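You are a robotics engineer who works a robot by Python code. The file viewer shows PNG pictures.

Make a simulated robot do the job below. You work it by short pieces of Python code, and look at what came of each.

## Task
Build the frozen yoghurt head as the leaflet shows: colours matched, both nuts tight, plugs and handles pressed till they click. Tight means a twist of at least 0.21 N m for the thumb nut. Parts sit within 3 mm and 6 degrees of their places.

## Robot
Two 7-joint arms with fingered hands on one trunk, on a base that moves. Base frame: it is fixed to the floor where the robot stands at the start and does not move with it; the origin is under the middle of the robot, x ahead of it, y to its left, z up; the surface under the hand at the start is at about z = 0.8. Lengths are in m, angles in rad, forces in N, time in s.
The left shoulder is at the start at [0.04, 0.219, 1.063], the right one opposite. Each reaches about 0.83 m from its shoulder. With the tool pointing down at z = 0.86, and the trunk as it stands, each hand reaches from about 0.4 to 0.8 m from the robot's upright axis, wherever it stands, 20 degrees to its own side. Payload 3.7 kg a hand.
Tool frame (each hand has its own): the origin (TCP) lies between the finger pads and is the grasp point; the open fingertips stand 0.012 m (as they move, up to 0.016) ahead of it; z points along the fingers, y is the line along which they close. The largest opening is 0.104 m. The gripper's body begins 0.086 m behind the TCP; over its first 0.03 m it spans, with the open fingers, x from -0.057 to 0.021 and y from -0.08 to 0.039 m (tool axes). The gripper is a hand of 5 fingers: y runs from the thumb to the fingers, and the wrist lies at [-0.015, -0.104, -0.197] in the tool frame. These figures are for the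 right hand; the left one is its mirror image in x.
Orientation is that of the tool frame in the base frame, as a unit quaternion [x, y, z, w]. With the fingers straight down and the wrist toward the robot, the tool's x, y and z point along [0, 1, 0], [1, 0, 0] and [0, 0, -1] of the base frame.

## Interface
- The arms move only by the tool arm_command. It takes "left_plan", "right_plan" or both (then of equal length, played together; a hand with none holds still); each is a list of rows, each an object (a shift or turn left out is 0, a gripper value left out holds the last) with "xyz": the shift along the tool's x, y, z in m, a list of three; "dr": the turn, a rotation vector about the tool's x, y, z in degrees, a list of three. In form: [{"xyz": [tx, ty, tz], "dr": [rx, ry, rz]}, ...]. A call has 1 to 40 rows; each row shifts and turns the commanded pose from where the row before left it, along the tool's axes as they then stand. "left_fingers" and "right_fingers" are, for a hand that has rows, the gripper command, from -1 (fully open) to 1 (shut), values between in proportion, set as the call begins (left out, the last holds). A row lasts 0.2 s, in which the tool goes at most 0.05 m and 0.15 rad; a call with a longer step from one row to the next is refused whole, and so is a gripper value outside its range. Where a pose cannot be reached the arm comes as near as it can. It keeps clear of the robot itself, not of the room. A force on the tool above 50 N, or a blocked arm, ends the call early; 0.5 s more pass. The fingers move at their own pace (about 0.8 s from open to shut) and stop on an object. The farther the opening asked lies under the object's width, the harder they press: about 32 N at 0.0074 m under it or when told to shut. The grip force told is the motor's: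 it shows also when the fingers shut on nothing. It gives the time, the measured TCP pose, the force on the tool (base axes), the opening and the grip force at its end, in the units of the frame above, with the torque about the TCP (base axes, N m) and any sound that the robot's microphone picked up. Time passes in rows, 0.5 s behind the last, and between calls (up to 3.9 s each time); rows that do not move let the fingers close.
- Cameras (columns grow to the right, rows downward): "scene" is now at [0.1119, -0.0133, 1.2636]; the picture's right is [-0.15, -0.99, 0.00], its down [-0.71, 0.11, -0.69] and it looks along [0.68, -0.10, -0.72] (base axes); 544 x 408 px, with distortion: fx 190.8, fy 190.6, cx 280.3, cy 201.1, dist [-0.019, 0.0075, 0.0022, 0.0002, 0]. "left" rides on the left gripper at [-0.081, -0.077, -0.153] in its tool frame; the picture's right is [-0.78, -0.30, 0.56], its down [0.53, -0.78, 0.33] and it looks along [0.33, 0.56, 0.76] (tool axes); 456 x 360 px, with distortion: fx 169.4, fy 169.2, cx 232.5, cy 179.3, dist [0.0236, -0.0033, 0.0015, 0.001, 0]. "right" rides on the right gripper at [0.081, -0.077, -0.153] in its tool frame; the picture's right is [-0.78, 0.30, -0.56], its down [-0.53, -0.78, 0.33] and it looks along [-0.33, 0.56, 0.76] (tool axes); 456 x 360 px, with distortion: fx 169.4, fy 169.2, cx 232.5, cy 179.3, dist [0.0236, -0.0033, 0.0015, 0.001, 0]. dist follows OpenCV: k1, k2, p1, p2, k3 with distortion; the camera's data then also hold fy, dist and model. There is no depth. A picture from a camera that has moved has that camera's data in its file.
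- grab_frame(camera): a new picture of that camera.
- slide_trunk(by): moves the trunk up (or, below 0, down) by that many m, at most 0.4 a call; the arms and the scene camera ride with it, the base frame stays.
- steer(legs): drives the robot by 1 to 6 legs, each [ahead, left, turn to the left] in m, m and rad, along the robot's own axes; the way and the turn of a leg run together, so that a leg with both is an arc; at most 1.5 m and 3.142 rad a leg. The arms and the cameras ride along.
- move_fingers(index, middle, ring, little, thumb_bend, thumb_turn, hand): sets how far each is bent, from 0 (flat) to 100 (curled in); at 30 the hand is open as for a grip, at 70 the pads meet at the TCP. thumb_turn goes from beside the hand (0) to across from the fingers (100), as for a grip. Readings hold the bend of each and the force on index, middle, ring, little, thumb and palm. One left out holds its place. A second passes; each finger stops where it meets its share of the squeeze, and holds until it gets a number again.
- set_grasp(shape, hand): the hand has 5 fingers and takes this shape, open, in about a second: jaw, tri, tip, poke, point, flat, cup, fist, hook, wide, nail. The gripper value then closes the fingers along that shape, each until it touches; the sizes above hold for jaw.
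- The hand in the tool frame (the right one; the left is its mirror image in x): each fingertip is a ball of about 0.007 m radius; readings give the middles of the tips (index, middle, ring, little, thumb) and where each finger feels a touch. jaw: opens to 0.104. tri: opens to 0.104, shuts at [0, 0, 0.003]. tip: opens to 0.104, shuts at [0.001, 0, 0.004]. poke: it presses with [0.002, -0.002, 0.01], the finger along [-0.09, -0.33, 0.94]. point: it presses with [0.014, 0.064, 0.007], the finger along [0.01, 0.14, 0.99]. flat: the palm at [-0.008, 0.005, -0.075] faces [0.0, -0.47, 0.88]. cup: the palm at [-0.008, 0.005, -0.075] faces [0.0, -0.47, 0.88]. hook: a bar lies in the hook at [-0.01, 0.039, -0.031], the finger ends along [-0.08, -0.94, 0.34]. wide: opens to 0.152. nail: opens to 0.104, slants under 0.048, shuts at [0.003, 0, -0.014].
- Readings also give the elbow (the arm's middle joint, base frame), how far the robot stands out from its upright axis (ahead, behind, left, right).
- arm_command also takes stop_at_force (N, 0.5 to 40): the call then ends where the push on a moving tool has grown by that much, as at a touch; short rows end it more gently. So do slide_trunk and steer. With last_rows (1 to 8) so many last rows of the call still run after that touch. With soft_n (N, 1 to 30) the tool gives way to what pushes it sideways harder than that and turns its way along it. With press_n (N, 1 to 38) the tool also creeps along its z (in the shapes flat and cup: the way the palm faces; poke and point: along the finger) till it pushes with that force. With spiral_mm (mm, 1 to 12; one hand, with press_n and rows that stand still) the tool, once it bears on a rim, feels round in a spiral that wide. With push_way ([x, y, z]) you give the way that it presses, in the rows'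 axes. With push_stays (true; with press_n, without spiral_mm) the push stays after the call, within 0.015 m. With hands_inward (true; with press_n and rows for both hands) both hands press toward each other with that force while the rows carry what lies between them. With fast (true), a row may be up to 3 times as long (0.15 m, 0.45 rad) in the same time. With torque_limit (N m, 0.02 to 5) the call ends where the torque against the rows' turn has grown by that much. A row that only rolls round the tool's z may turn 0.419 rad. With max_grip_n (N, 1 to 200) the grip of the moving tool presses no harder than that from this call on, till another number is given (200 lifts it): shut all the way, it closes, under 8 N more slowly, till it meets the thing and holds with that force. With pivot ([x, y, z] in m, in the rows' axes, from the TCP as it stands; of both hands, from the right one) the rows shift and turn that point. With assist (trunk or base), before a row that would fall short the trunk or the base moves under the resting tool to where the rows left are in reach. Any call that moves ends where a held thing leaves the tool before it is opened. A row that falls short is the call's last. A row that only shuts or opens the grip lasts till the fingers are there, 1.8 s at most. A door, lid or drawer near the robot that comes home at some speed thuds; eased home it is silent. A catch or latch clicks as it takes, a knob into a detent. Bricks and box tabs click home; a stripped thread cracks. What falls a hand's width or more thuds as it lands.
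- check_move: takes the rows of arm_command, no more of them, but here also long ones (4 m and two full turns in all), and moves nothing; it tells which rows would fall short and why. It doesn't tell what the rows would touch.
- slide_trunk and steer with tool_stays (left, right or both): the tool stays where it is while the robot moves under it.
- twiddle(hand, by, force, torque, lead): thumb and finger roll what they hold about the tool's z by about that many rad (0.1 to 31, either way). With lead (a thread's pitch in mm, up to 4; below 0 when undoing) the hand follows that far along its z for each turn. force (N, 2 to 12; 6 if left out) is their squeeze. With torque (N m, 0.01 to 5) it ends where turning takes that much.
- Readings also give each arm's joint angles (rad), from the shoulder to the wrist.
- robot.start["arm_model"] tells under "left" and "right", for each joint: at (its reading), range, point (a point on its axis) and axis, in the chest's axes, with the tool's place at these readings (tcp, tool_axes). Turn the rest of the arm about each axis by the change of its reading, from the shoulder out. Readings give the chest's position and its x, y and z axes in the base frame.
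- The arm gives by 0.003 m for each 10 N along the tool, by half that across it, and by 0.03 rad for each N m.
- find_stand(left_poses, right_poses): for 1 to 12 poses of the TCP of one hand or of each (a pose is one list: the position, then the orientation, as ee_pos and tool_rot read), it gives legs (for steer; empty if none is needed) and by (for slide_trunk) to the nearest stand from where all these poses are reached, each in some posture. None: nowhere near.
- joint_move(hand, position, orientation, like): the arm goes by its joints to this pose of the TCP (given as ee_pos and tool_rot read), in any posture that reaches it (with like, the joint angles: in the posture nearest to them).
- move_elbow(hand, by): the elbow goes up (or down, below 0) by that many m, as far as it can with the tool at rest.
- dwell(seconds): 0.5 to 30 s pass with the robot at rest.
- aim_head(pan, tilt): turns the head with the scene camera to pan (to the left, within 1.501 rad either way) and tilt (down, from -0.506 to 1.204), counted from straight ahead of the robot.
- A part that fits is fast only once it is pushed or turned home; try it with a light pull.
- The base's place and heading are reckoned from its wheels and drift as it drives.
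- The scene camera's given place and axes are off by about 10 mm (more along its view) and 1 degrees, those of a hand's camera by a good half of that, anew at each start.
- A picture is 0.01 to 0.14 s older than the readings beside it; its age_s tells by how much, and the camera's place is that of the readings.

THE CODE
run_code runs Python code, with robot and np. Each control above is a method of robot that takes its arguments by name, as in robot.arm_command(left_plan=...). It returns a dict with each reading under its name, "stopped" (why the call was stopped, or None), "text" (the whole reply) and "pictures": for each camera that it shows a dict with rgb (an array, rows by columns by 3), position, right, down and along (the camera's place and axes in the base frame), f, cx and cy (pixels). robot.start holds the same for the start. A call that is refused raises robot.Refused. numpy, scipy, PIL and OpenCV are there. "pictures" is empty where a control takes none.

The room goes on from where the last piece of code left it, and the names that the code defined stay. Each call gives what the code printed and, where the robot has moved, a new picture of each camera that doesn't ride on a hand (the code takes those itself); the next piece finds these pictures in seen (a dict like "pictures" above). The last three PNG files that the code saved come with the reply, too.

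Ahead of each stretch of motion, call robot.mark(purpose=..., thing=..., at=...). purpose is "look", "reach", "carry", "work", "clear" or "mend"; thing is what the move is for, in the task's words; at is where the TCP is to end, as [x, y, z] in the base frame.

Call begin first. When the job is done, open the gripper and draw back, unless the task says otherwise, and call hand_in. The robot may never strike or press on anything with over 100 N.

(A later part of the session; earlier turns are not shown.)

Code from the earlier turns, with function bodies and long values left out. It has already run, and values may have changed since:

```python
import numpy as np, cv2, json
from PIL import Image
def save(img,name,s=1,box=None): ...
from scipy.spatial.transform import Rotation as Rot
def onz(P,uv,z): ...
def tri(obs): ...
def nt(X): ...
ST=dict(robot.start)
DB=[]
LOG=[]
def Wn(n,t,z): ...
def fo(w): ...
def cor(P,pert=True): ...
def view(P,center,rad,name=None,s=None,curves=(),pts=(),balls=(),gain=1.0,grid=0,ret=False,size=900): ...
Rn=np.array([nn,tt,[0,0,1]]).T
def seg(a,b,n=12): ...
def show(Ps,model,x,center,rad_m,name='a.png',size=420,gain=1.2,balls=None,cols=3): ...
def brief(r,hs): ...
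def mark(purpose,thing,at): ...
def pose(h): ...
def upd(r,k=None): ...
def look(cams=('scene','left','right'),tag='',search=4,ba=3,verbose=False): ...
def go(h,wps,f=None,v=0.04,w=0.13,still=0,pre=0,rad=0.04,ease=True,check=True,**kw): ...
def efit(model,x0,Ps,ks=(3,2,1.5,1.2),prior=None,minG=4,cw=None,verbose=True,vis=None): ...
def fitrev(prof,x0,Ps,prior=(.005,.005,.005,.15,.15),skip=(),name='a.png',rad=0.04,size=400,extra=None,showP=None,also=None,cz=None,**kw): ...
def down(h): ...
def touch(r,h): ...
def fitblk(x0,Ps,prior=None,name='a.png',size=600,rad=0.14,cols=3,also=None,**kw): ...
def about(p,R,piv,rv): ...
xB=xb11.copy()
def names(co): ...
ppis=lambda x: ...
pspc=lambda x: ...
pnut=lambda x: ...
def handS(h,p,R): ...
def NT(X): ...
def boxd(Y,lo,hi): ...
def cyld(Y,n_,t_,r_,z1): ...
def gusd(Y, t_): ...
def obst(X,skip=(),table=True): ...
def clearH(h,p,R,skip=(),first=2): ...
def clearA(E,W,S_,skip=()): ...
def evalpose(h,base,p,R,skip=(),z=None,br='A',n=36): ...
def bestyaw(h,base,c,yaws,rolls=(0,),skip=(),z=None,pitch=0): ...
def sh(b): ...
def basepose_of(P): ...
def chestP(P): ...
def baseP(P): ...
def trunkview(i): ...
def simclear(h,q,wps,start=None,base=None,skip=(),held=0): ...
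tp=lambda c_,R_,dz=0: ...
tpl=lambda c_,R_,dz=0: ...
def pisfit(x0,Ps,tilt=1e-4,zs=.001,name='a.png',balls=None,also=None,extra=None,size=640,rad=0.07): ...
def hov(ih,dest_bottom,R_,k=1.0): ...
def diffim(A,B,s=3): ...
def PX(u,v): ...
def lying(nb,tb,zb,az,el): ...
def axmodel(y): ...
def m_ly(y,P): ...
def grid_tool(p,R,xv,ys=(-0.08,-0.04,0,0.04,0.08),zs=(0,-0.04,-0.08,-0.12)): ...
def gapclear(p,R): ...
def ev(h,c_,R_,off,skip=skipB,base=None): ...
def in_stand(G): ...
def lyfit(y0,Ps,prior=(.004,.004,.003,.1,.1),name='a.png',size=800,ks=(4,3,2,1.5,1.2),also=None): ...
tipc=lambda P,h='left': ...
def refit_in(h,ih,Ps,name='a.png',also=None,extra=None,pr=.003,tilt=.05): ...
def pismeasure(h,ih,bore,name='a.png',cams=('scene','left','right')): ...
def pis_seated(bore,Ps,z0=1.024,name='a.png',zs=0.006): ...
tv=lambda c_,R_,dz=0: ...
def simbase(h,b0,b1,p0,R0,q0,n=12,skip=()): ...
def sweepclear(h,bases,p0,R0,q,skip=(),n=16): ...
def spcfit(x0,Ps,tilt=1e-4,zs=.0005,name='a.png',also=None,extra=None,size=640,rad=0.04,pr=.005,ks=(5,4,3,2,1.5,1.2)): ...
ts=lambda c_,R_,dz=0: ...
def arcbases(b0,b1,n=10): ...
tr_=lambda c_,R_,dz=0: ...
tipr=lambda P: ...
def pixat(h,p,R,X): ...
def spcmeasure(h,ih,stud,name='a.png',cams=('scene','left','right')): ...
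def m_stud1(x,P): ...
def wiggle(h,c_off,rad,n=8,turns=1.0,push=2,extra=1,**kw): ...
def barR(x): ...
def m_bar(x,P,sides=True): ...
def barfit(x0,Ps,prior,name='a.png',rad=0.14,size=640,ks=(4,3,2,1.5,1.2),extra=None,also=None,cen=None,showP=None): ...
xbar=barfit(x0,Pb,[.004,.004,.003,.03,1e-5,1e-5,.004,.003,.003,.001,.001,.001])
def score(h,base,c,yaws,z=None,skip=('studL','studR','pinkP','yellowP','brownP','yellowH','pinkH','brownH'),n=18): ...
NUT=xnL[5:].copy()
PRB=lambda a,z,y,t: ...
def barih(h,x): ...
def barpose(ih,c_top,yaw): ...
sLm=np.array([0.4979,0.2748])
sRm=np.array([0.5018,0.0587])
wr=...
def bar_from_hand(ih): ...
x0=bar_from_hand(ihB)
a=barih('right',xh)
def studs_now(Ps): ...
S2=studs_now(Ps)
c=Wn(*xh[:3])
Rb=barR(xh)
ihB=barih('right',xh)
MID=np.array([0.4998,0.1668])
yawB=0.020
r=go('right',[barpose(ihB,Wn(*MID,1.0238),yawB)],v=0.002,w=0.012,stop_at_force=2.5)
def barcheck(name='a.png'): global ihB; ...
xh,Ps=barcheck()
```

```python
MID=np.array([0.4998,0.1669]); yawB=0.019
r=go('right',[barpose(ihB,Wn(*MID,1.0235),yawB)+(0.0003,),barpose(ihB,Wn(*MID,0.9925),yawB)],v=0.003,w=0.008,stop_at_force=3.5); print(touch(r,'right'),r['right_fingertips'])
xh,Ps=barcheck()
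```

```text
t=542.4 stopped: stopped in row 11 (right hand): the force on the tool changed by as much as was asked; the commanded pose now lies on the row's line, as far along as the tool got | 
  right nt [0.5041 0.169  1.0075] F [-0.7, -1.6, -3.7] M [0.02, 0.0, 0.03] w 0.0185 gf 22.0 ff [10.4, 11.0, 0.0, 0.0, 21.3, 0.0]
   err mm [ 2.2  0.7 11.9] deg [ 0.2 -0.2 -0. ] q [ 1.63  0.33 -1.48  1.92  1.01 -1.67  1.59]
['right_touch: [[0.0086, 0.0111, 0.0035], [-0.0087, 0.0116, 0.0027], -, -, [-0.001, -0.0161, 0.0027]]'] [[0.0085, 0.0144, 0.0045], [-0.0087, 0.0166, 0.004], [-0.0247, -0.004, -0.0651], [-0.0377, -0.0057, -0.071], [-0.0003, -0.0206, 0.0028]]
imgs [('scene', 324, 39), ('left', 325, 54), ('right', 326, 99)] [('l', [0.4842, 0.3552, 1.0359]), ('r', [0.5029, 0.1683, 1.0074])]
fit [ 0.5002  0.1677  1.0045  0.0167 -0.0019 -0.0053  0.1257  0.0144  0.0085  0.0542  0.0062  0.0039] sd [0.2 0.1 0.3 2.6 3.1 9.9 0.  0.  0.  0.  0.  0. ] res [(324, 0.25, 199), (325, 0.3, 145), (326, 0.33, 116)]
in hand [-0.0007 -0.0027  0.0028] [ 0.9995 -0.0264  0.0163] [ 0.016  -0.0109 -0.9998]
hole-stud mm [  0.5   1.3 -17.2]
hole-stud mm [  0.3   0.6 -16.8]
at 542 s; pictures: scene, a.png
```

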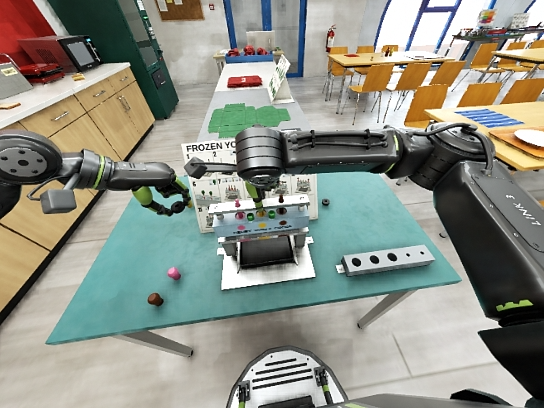

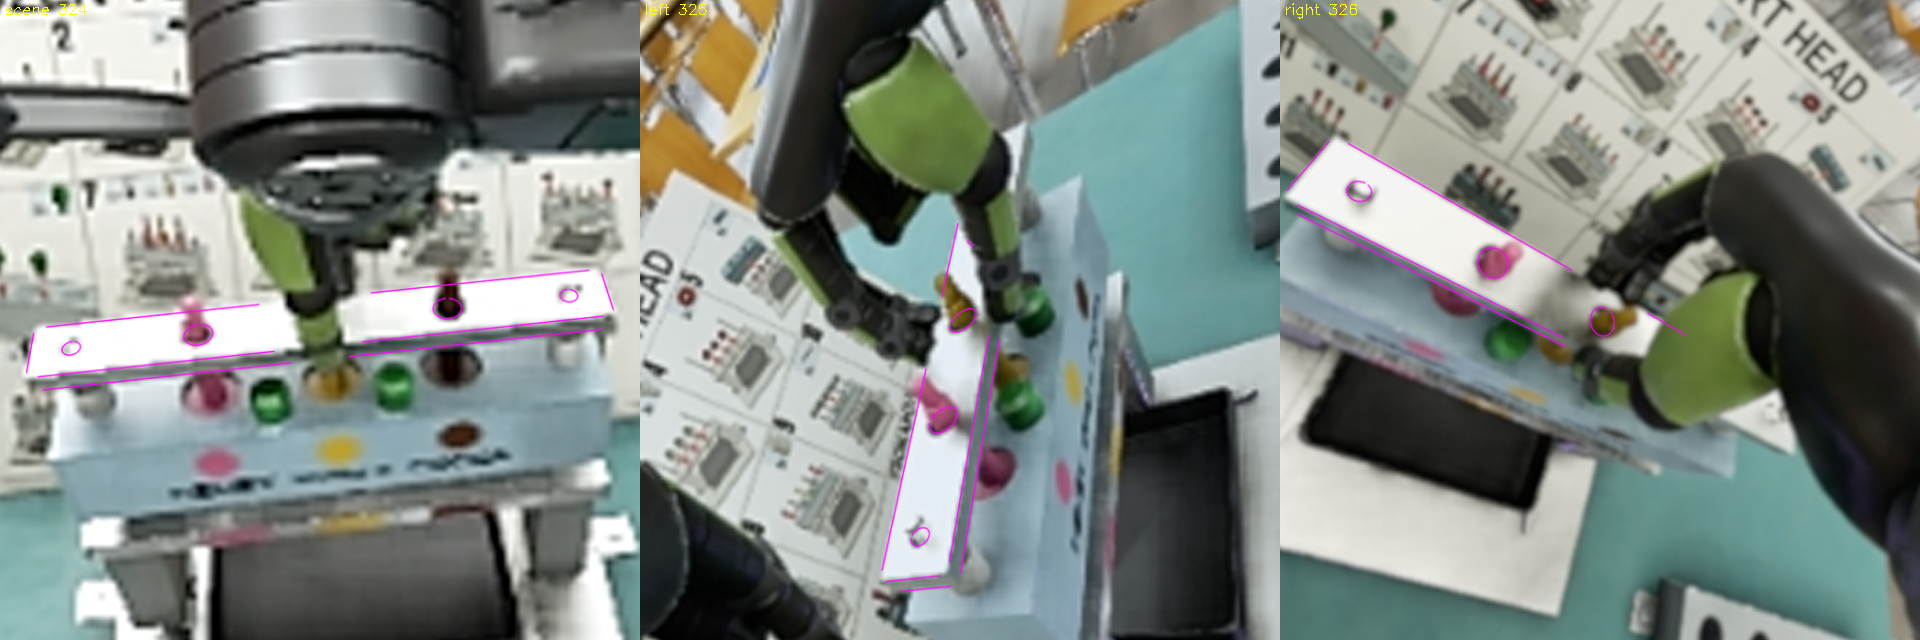

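```python
mark('work','guide bar',Wn(0.502,0.167,0.996))
r=wiggle('right',(-0.0008,-0.0012),0.0007,push=1); print(touch(r,'right'))
xh,Ps=barcheck()
```

```text
t=544.7 stopped: None | 
  right nt [0.5012 0.1677 1.0047] F [-0.1, -0.5, -4.2] M [-0.05, -0.01, 0.1] w 0.0185 gf 22.2 ff [10.3, 11.2, 0.0, 0.1, 21.0, 0.1]
  moved mm [-1.7 -0.6 -2.7] None
['right_touch: [[0.0079, 0.0108, 0.0044], [-0.0091, 0.0119, 0.0025], -, -, [0.0005, -0.0154, 0.0031]]']
imgs [('scene', 327, 41), ('left', 328, 56), ('right', 329, 96)] [('l', [0.484, 0.3553, 1.036]), ('r', [0.5013, 0.1675, 1.0047])]
fit [ 0.4988  0.1671  1.0018  0.0172 -0.0256 -0.004   0.1257  0.0144  0.0085  0.0542  0.0062  0.0039] sd [0.2 0.1 0.3 2.4 3.1 9.9 0.  0.  0.  0.  0.  0. ] res [(327, 0.25, 204), (328, 0.27, 143), (329, 0.29, 117)]
in hand [-0.0004 -0.0025  0.0029] [ 0.9988 -0.0267  0.04  ] [ 0.0397 -0.0096 -0.9992]
hole-stud mm [ -0.9   0.5 -22.4]
hole-stud mm [ -1.1  -0.1 -16.9]
at 545 s; pictures: scene, a.png
```

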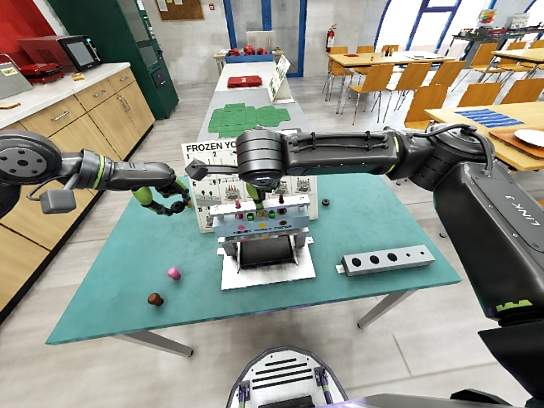

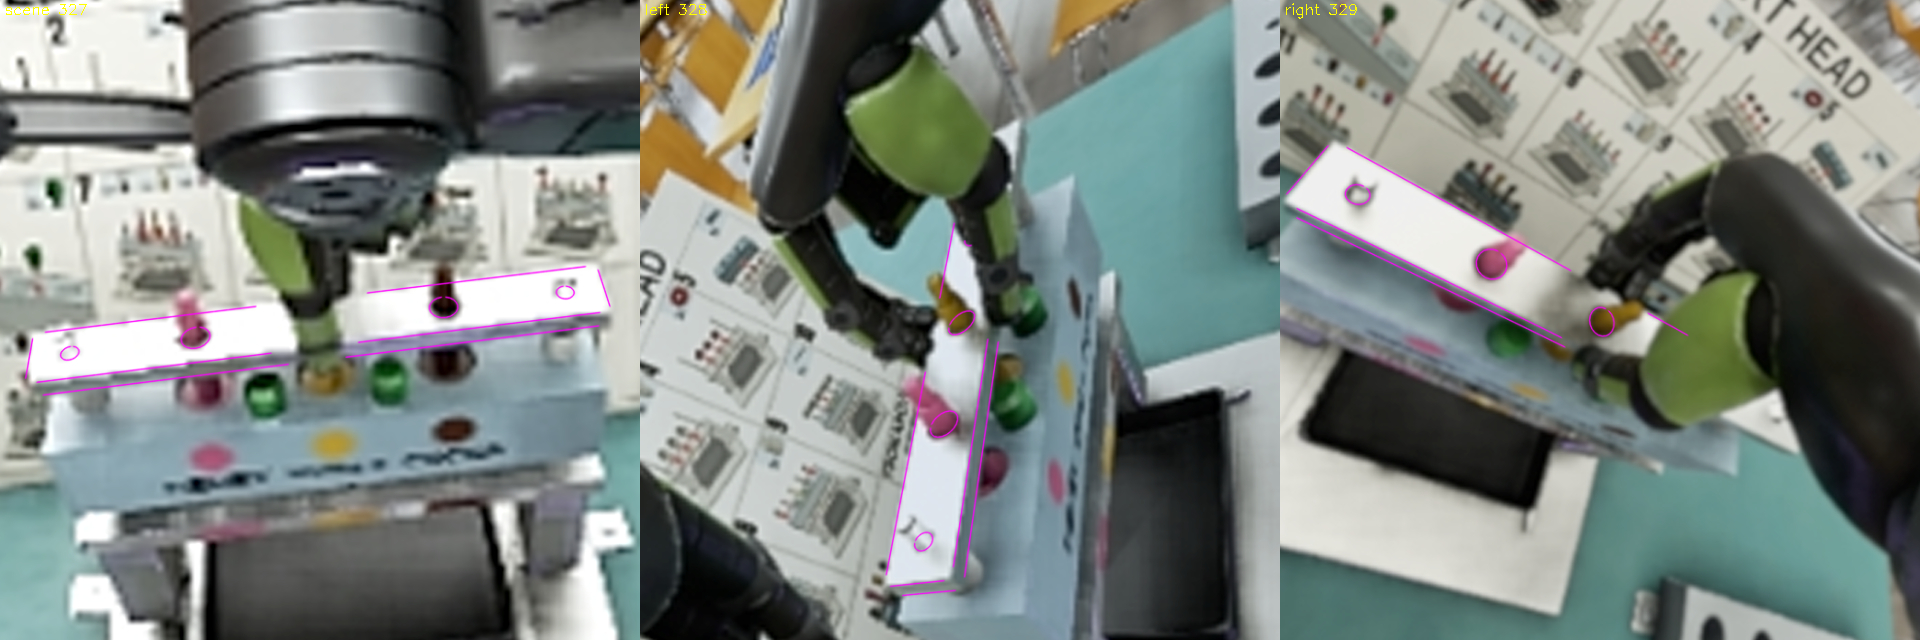

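```python
p,R=pose('right'); piv=Wn(*sLm,p[2]); rows=[]; cur=(p,R)
for k,(ang,dt) in enumerate([(0.003,0),(0.006,0.0003),(0.009,0),(0.006,-0.0003),(0.005,0),(0.005,0)]):
    nx=about(p,R,piv,np.array([0,0,ang])); nx=(nx[0]+Rn@np.array([0.0002,dt,0]),nx[1])
    rows.append({'xyz':[float(v) for v in cur[1].T@(nx[0]-cur[0])],'dr':[float(v) for v in Rot.from_matrix(cur[1].T@nx[1]).as_rotvec(degrees=True)]}); cur=nx
print(np.round((nt(cur[0])-nt(p))*1000,2),rows[0])
r=robot.arm_command(right_plan=rows,press_n=1.5,push_way=down('right')); upd(r,{'right':1.0}); brief(r,['right']); print(touch(r,'right'))
xh,Ps=barcheck()
```

```text
[0.74 0.02 0.  ] {'xyz': [1.5675098359508775e-05, 0.0005216705450603343, -2.3299779831054234e-06], 'dr': [0.0024493439256165336, -0.0008412243430325846, -0.1718678277224819]}
t=546.3 stopped: None | 
  right nt [0.5038 0.1674 1.001 ] F [-0.6, 0.3, -4.4] M [0.03, -0.03, 0.03] w 0.0185 gf 22.0 ff [10.3, 10.5, 0.1, 0.0, 21.2, 0.0]
['right_touch: [[0.0079, 0.011, 0.0033], [-0.0092, 0.0122, 0.0034], -, -, [-0.0005, -0.0167, 0.0026]]']
imgs [('scene', 330, 41), ('left', 331, 56), ('right', 332, 94)] [('l', [0.4839, 0.3553, 1.0361]), ('r', [0.5026, 0.1674, 1.0015])]
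fit [ 0.4997  0.1669  0.9982  0.0115 -0.0053  0.0014  0.1257  0.0144  0.0085  0.0542  0.0062  0.0039] sd [0.2 0.1 0.3 2.4 3.  9.7 0.  0.  0.  0.  0.  0. ] res [(330, 0.27, 204), (331, 0.25, 142), (332, 0.25, 113)]
in hand [-0.0005 -0.0028  0.0033] [ 0.9997 -0.0192  0.0177] [ 0.0175 -0.0085 -0.9998]
hole-stud mm [  0.5   0.5 -23.9]
hole-stud mm [ -0.9  -0.2 -22.7]
at 546 s; pictures: scene, a.png
```

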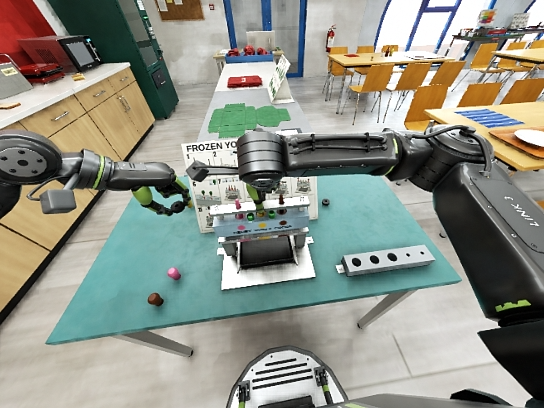

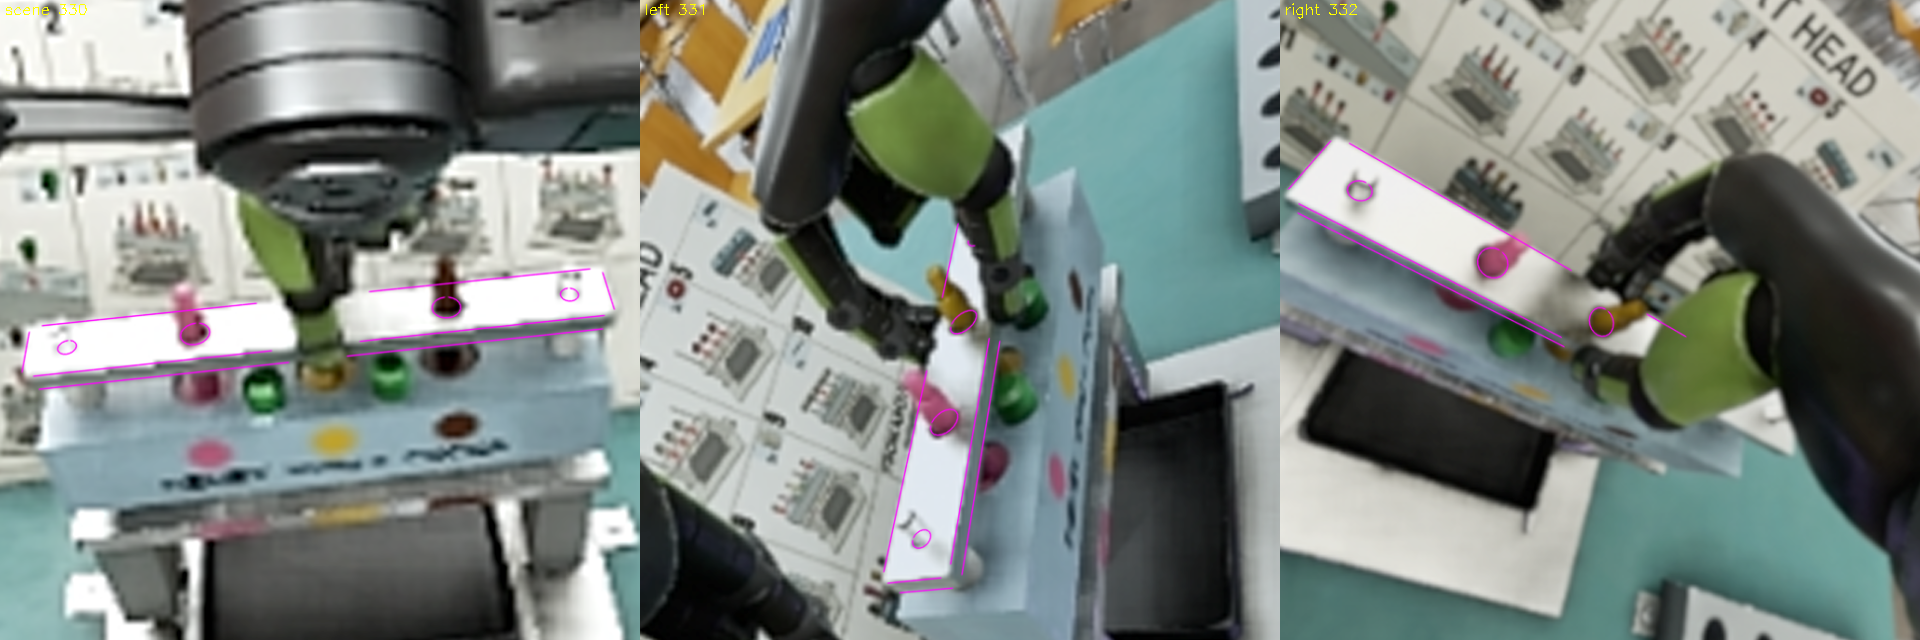

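```python
p,R=pose('right')
r=go('right',[(p+[0,0,-0.0085],R)],v=0.003,stop_at_force=5); print(touch(r,'right'))
mark('clear','guide bar',pose('right')[0]+[0,0,0.06])
r=go('right',[],f=fo(0.046),still=3); print(touch(r,'right'))
Ps=look(); xbS=barfit(np.r_[0.4998,0.1669,0.9925,0.019,0,0,xbar[6:]],Ps,PRB(.001,.002,.015,.02),rad=0.14,ks=(3,2,1.5,1.2),size=640)
```

```text
t=547.9 stopped: stopped in row 5 (right hand): the force on the tool changed by as much as was asked; the commanded pose now lies on the row's line, as far along as the tool got | 
  right nt [0.5028 0.1684 0.9982] F [0.2, -0.7, -2.5] M [0.0, 0.02, -0.01] w 0.019 gf 21.6 ff [11.2, 10.5, 0.0, 0.0, 21.4, 0.0]
   err mm [0.2 1.1 5.2] deg [-0.  -0.1 -0.1] q [ 1.61  0.33 -1.49  1.93  0.99 -1.66  1.59]
['right_touch: [[0.0097, 0.011, 0.0042], [-0.0091, 0.0128, 0.0031], -, -, [0.0002, -0.0168, 0.0035]]']
t=548.9 stopped: stopped in row 1 (left hand): the held thing left the tool; the commanded pose is now the measured one | heard: thud
  right nt [0.5027 0.1695 1.0016] F [0.0, -0.2, -0.5] M [0.0, 0.02, 0.0] w 0.0458 gf 0.2 ff [0.1, 0.1, 0.0, 0.1, 0.0, 0.1]
[]
imgs [('scene', 333, 38), ('left', 334, 56), ('right', 335, 91)] [('l', [0.4839, 0.3552, 1.0362]), ('r', [0.5026, 0.1687, 1.0006])]
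fit [ 0.5001  0.1677  0.9946  0.0176 -0.0021  0.0003  0.1257  0.0144  0.0085  0.0542  0.0062  0.0039] sd [0.2 0.1 0.3 2.3 3.  9.4 0.  0.  0.  0.  0.  0. ] res [(333, 0.24, 200), (334, 0.25, 165), (335, 0.31, 134)]
at 550 s; pictures: scene, a.png
```

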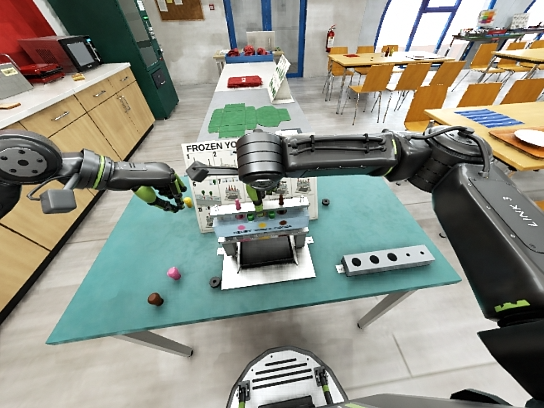

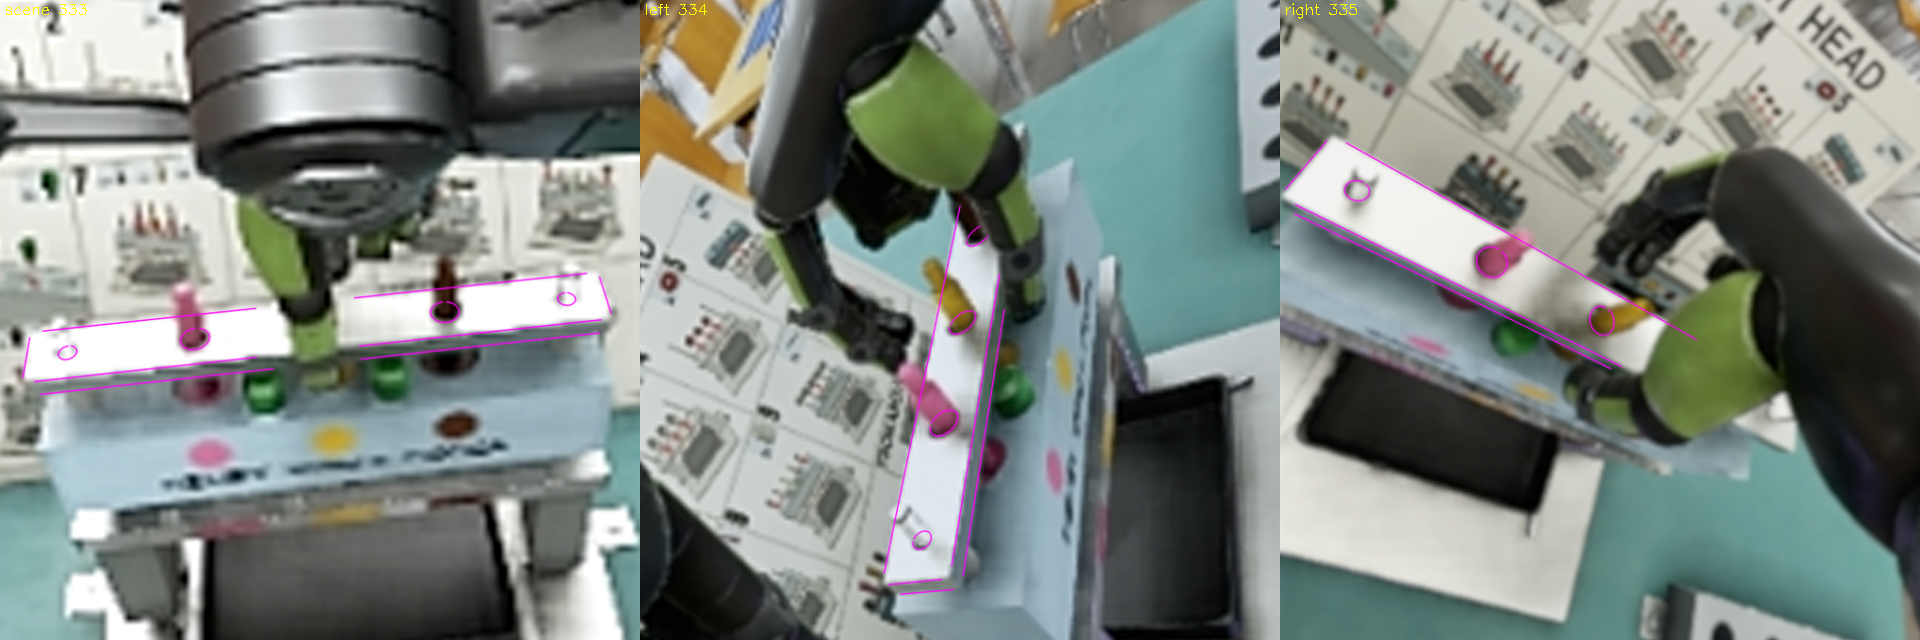

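```python
print(ST['left_grip_width'],ST['left_finger forces'],ST['left_fingertips'])
for L in LOG[-22:]:
    t=[l for l in L['text'].split('\n') if l.startswith('left_touch')]
    print(round(L['time'],1),L['left_finger forces'][0],L['left_finger forces'][4],L['left_grip_width'],t)
cN=onz(cor(DB[333]),(215,282),0.812); print(nt(cN))
ims=[view(DB[i],cN,int(190*0.06/np.linalg.norm(cor(DB[i])['position']-cN)),size=640,gain=1.3) for i in (333,334,335)]
Image.fromarray(np.hstack([cv2.resize(im,(640,640)) for im in ims])).save('a.png')
save(DB[334]['rgb'],'b.png',2)
```

```text
0.0115 [0.1, 0.0, 0.0, 0.1, 0.1, 0.0] [[-0.0008, 0.0122, 0.004], [0.009, -0.003, -0.0474], [0.0252, -0.0073, -0.0543], [0.0362, -0.0085, -0.0622], [0.0, -0.0129, 0.0031]]
503.1 4.0 4.1 0.025 ['left_touch: [[0.001, 0.0145, 0.0037], -, -, -, [0.0007, -0.0149, 0.0034]]']
504.2 4.0 4.2 0.0246 ['left_touch: [[0.0009, 0.0138, 0.004], -, -, -, [0.0013, -0.0152, 0.0027]]']
507.6 4.1 4.1 0.0246 ['left_touch: [[0.0015, 0.0146, 0.0039], -, -, -, [0.0005, -0.0147, 0.0032]]']
510.6 4.0 4.0 0.0246 ['left_touch: [[0.002, 0.0152, 0.0035], -, -, -, [0.0012, -0.015, 0.0027]]']
513.0 3.8 3.9 0.0253 ['left_touch: [[0.0006, 0.0148, 0.0039], -, -, -, [0.0021, -0.0155, 0.0033]]']
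515.3 3.8 3.9 0.0253 ['left_touch: [[0.0006, 0.0148, 0.0042], -, -, -, [0.0013, -0.015, 0.0035]]']
517.1 3.8 3.7 0.0253 ['left_touch: [[0.0018, 0.0146, 0.0041], -, -, -, [0.0026, -0.0152, 0.0034]]']
518.7 3.8 3.8 0.0253 ['left_touch: [[0.0011, 0.0147, 0.004], -, -, -, [0.0021, -0.0148, 0.0033]]']
522.2 3.7 3.7 0.0253 ['left_touch: [[0.002, 0.015, 0.0043], -, -, -, [0.002, -0.0157, 0.0028]]']
524.1 3.7 3.8 0.0253 ['left_touch: [[0.0015, 0.0148, 0.0044], -, -, -, [0.0013, -0.0153, 0.0024]]']
525.2 3.7 3.8 0.0253 ['left_touch: [[0.0005, 0.0152, 0.0041], -, -, -, [0.0017, -0.0145, 0.0038]]']
526.9 3.7 3.8 0.0253 ['left_touch: [[0.0016, 0.0149, 0.0044], -, -, -, [0.0015, -0.0145, 0.0027]]']
528.5 3.6 3.7 0.0253 ['left_touch: [[0.0013, 0.0151, 0.0041], -, -, -, [0.0022, -0.015, 0.0032]]']
530.5 3.5 3.6 0.0253 ['left_touch: [[0.0012, 0.0149, 0.004], -, -, -, [0.0025, -0.0146, 0.0033]]']
536.8 4.0 3.9 0.0256 ['left_touch: [[0.0012, 0.015, 0.0038], -, -, -, [0.0015, -0.0148, 0.0031]]']
538.6 3.5 3.7 0.0259 ['left_touch: [[0.0005, 0.0153, 0.0038], -, -, -, [0.0015, -0.015, 0.0022]]']
539.7 3.5 3.6 0.0259 ['left_touch: [[0.0006, 0.0154, 0.0046], -, -, -, [0.0016, -0.0154, 0.0029]]']
542.4 3.6 3.6 0.0256 ['left_touch: [[0.0007, 0.0157, 0.0045], -, -, -, [0.0012, -0.0144, 0.0039]]']
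544.7 3.5 3.5 0.0247 ['left_touch: [[0.0011, 0.015, 0.0045], -, -, -, [0.0024, -0.0151, 0.0035]]']
546.3 3.7 3.6 0.0262 ['left_touch: [[0.0013, 0.0147, 0.0044], -, -, -, [0.0018, -0.0149, 0.0026]]']
547.9 3.6 3.6 0.0264 ['left_touch: [[0.0014, 0.0148, 0.0038], -, -, -, [0.0004, -0.0147, 0.0031]]']
548.9 0.1 0.1 0.0115 []
[0.3921 0.3152 0.812 ]
at 550 s; pictures: a.png, b.png
```

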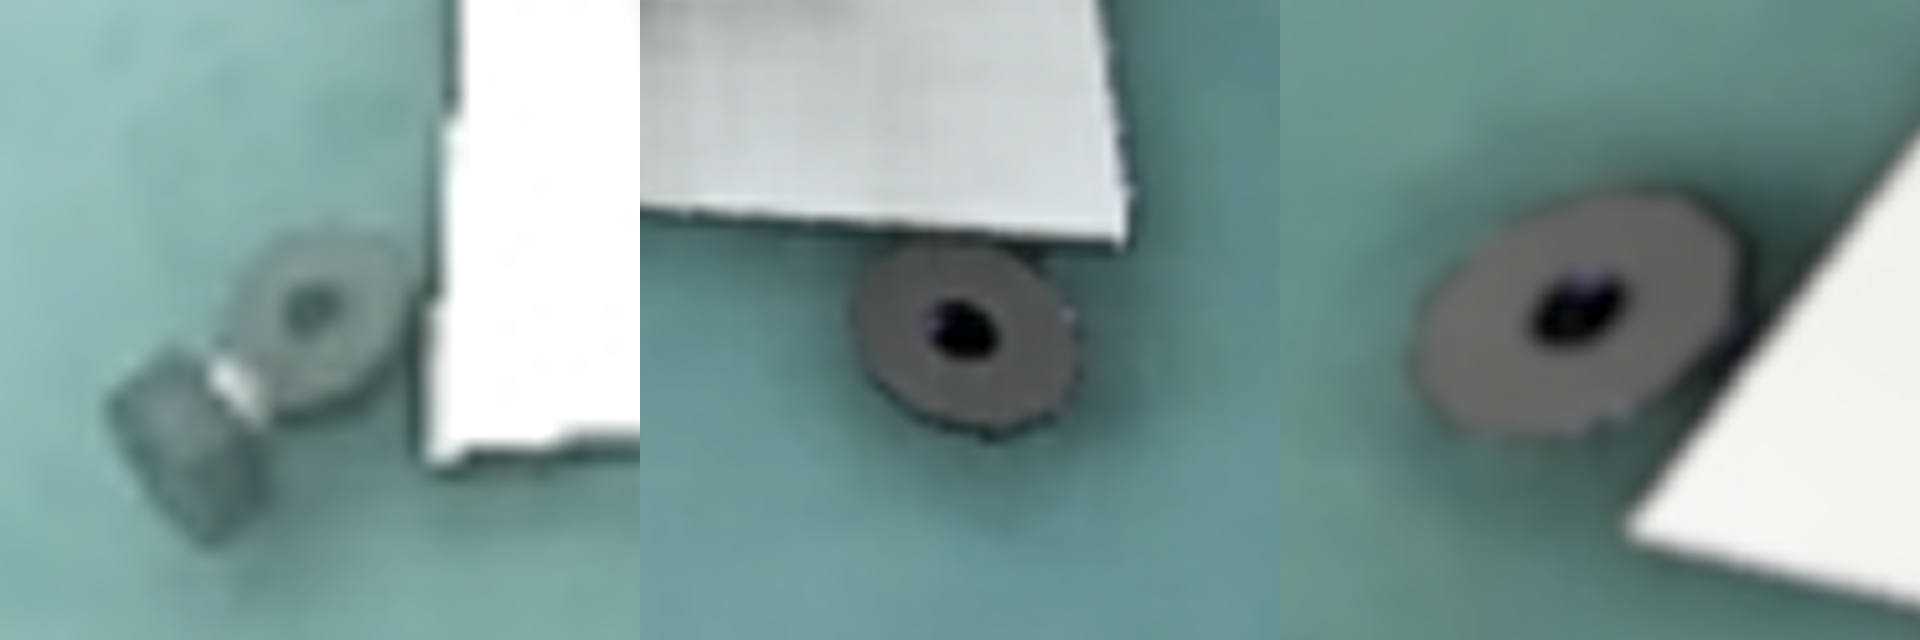

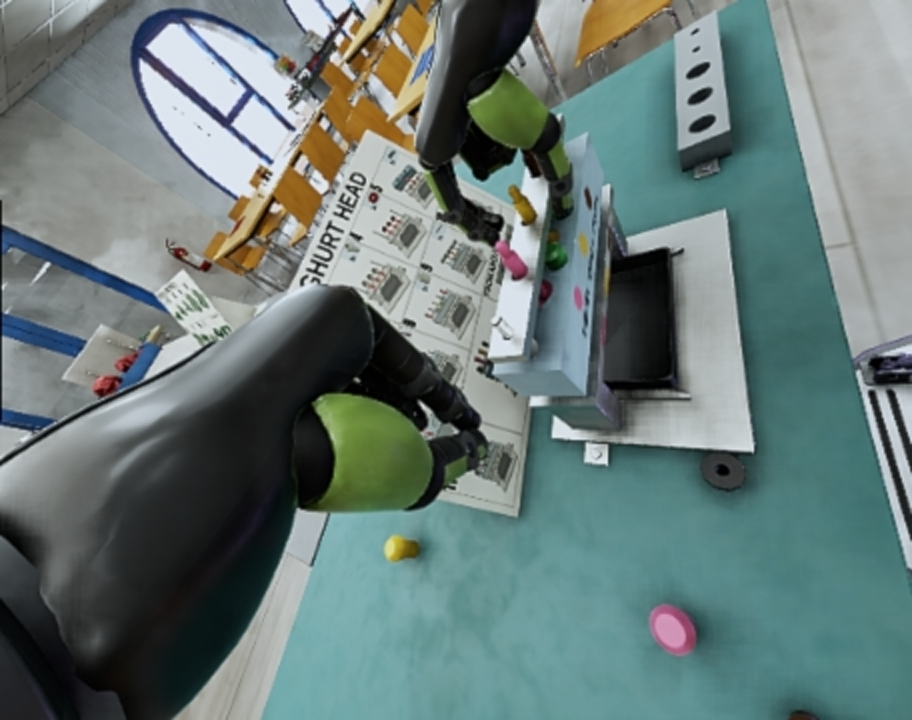

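```python
Ps=look()
cN=onz(cor(Ps[1]),(361.5,235.5),0.816); print(nt(cN))
xnD=fitrev(pnut,np.r_[nt(cN),0,0,NUT],Ps,prior=[.004,.004,.004,.15,.15]+[1e-5]*5,name='a.png',rad=0.035,size=640,ks=(5,4,3,2,1.5,1.2))
ims=[view(P,cN,int(190*0.035/np.linalg.norm(cor(P)['position']-cN)),size=640,gain=1.6) for P in Ps]
Image.fromarray(np.hstack([cv2.resize(im,(640,640)) for im in ims])).save('b.png')
```

```text
imgs [('scene', 336, 39), ('left', 337, 56), ('right', 338, 91)] [('l', [0.4838, 0.3552, 1.0362]), ('r', [0.5026, 0.1685, 1.0004])]
[0.3917 0.3185 0.816 ]
fit [0.3931 0.3173 0.817  0.169  0.0824 0.0146 0.0102 0.0043 0.01   0.0151] sd [ 0.1  0.1  0.5 22.4  8.7  0.   0.   0.   0.   0. ] res [(336, 0.2, 84), (337, 0.32, 84), (338, 0.33, 83)]
at 550 s; pictures: a.png, b.png
```

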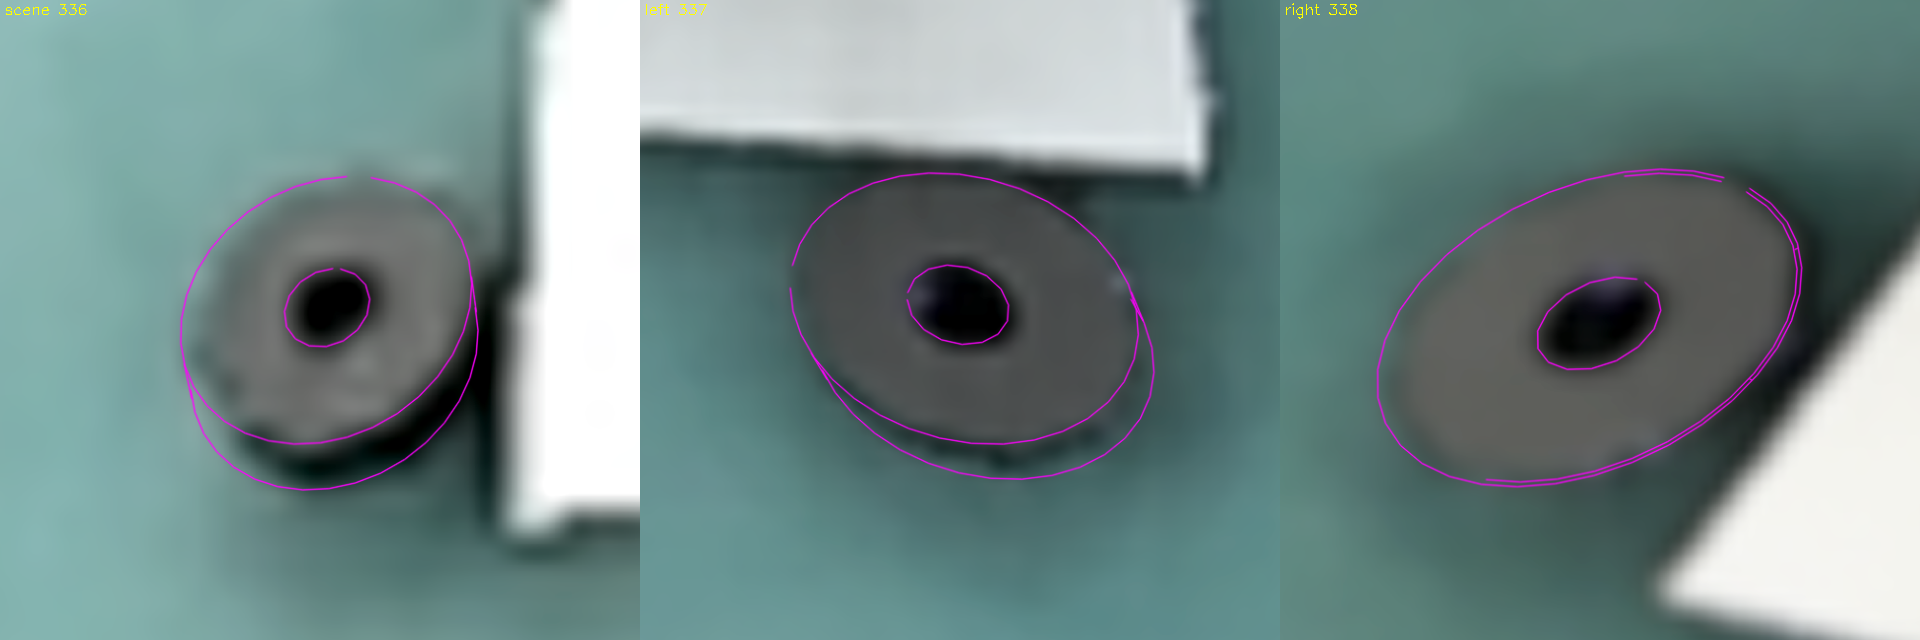

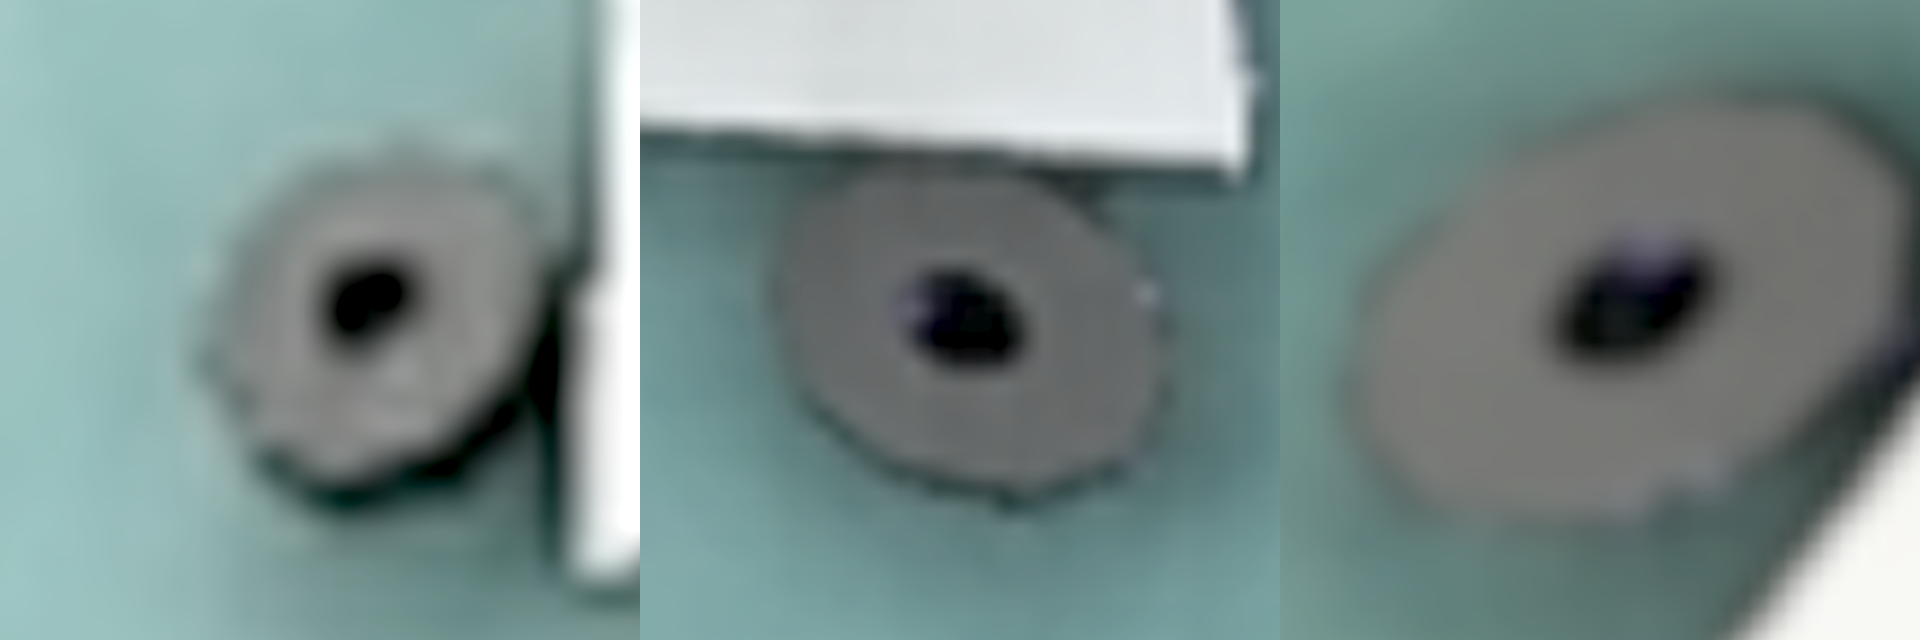

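```python
xnD=fitrev(pnut,np.r_[0.393,0.3173,0.816,0,0,NUT],Ps,prior=[.002,.002,.002,.004,.004]+[1e-5]*5,name='a.png',rad=0.035,size=640,ks=(2,1.5,1.2))
def m_pl(x,P): return [seg(Wn(x[0]+0.005,x[1]+x[3]*0.005,x[2]),Wn(x[0]+0.07,x[1]+x[3]*0.07,x[2]),24),seg(Wn(x[0]+x[3]*0.005,x[1]-0.005,x[2]),Wn(x[0]+x[3]*0.12,x[1]-0.12,x[2]),24)]
c0=tri([(cor(Ps[1]),(376.3,225.8)),(cor(Ps[0]),(220.5,289.0))]) if False else onz(cor(Ps[1]),(376.3,225.8),0.806); print(nt(c0))
xpl=efit(m_pl,np.r_[nt(c0),-0.02],Ps,prior=[.003,.003,.003,.02],ks=(3,2,1.5,1.2))
show(Ps,m_pl,xpl,Wn(*xpl[:3]),0.07,'b.png',size=500)
xb2=barfit(np.r_[xbS[:8],0.0095,xbS[9:]],Ps,[.001,.001,.002,.015,.02,.02,1e-5,1e-5,.002,1e-5,1e-5,1e-5],name='c.png',rad=0.04,ks=(1.2,1.0,1.0),size=640,cen=Wn(0.498,0.265,0.99))
```

```text
fit [ 0.3932  0.3177  0.8162 -0.     -0.0003  0.0146  0.0102  0.0043  0.01    0.0151] sd [0.1 0.1 0.5 4.  4.  0.  0.  0.  0.  0. ] res [(336, 0.2, 84), (337, 0.3, 83), (338, 0.34, 80)]
[0.3725 0.2983 0.806 ]
fit [0.372  0.2984 0.807  0.0217] sd [0.2 0.2 0.5 2.7] res [(336, 0.16, 48), (337, 0.08, 48), (338, 0.06, 48)]
fit [ 0.5003  0.1676  0.9946  0.019  -0.0013 -0.0014  0.1257  0.0144  0.0094  0.0542  0.0062  0.0039] sd [0.2 0.1 0.3 2.4 3.2 9.5 0.  0.  0.3 0.  0.  0. ] res [(336, 0.24, 200), (337, 0.2, 164), (338, 0.27, 135)]
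at 550 s; pictures: a.png, b.png, c.png
```

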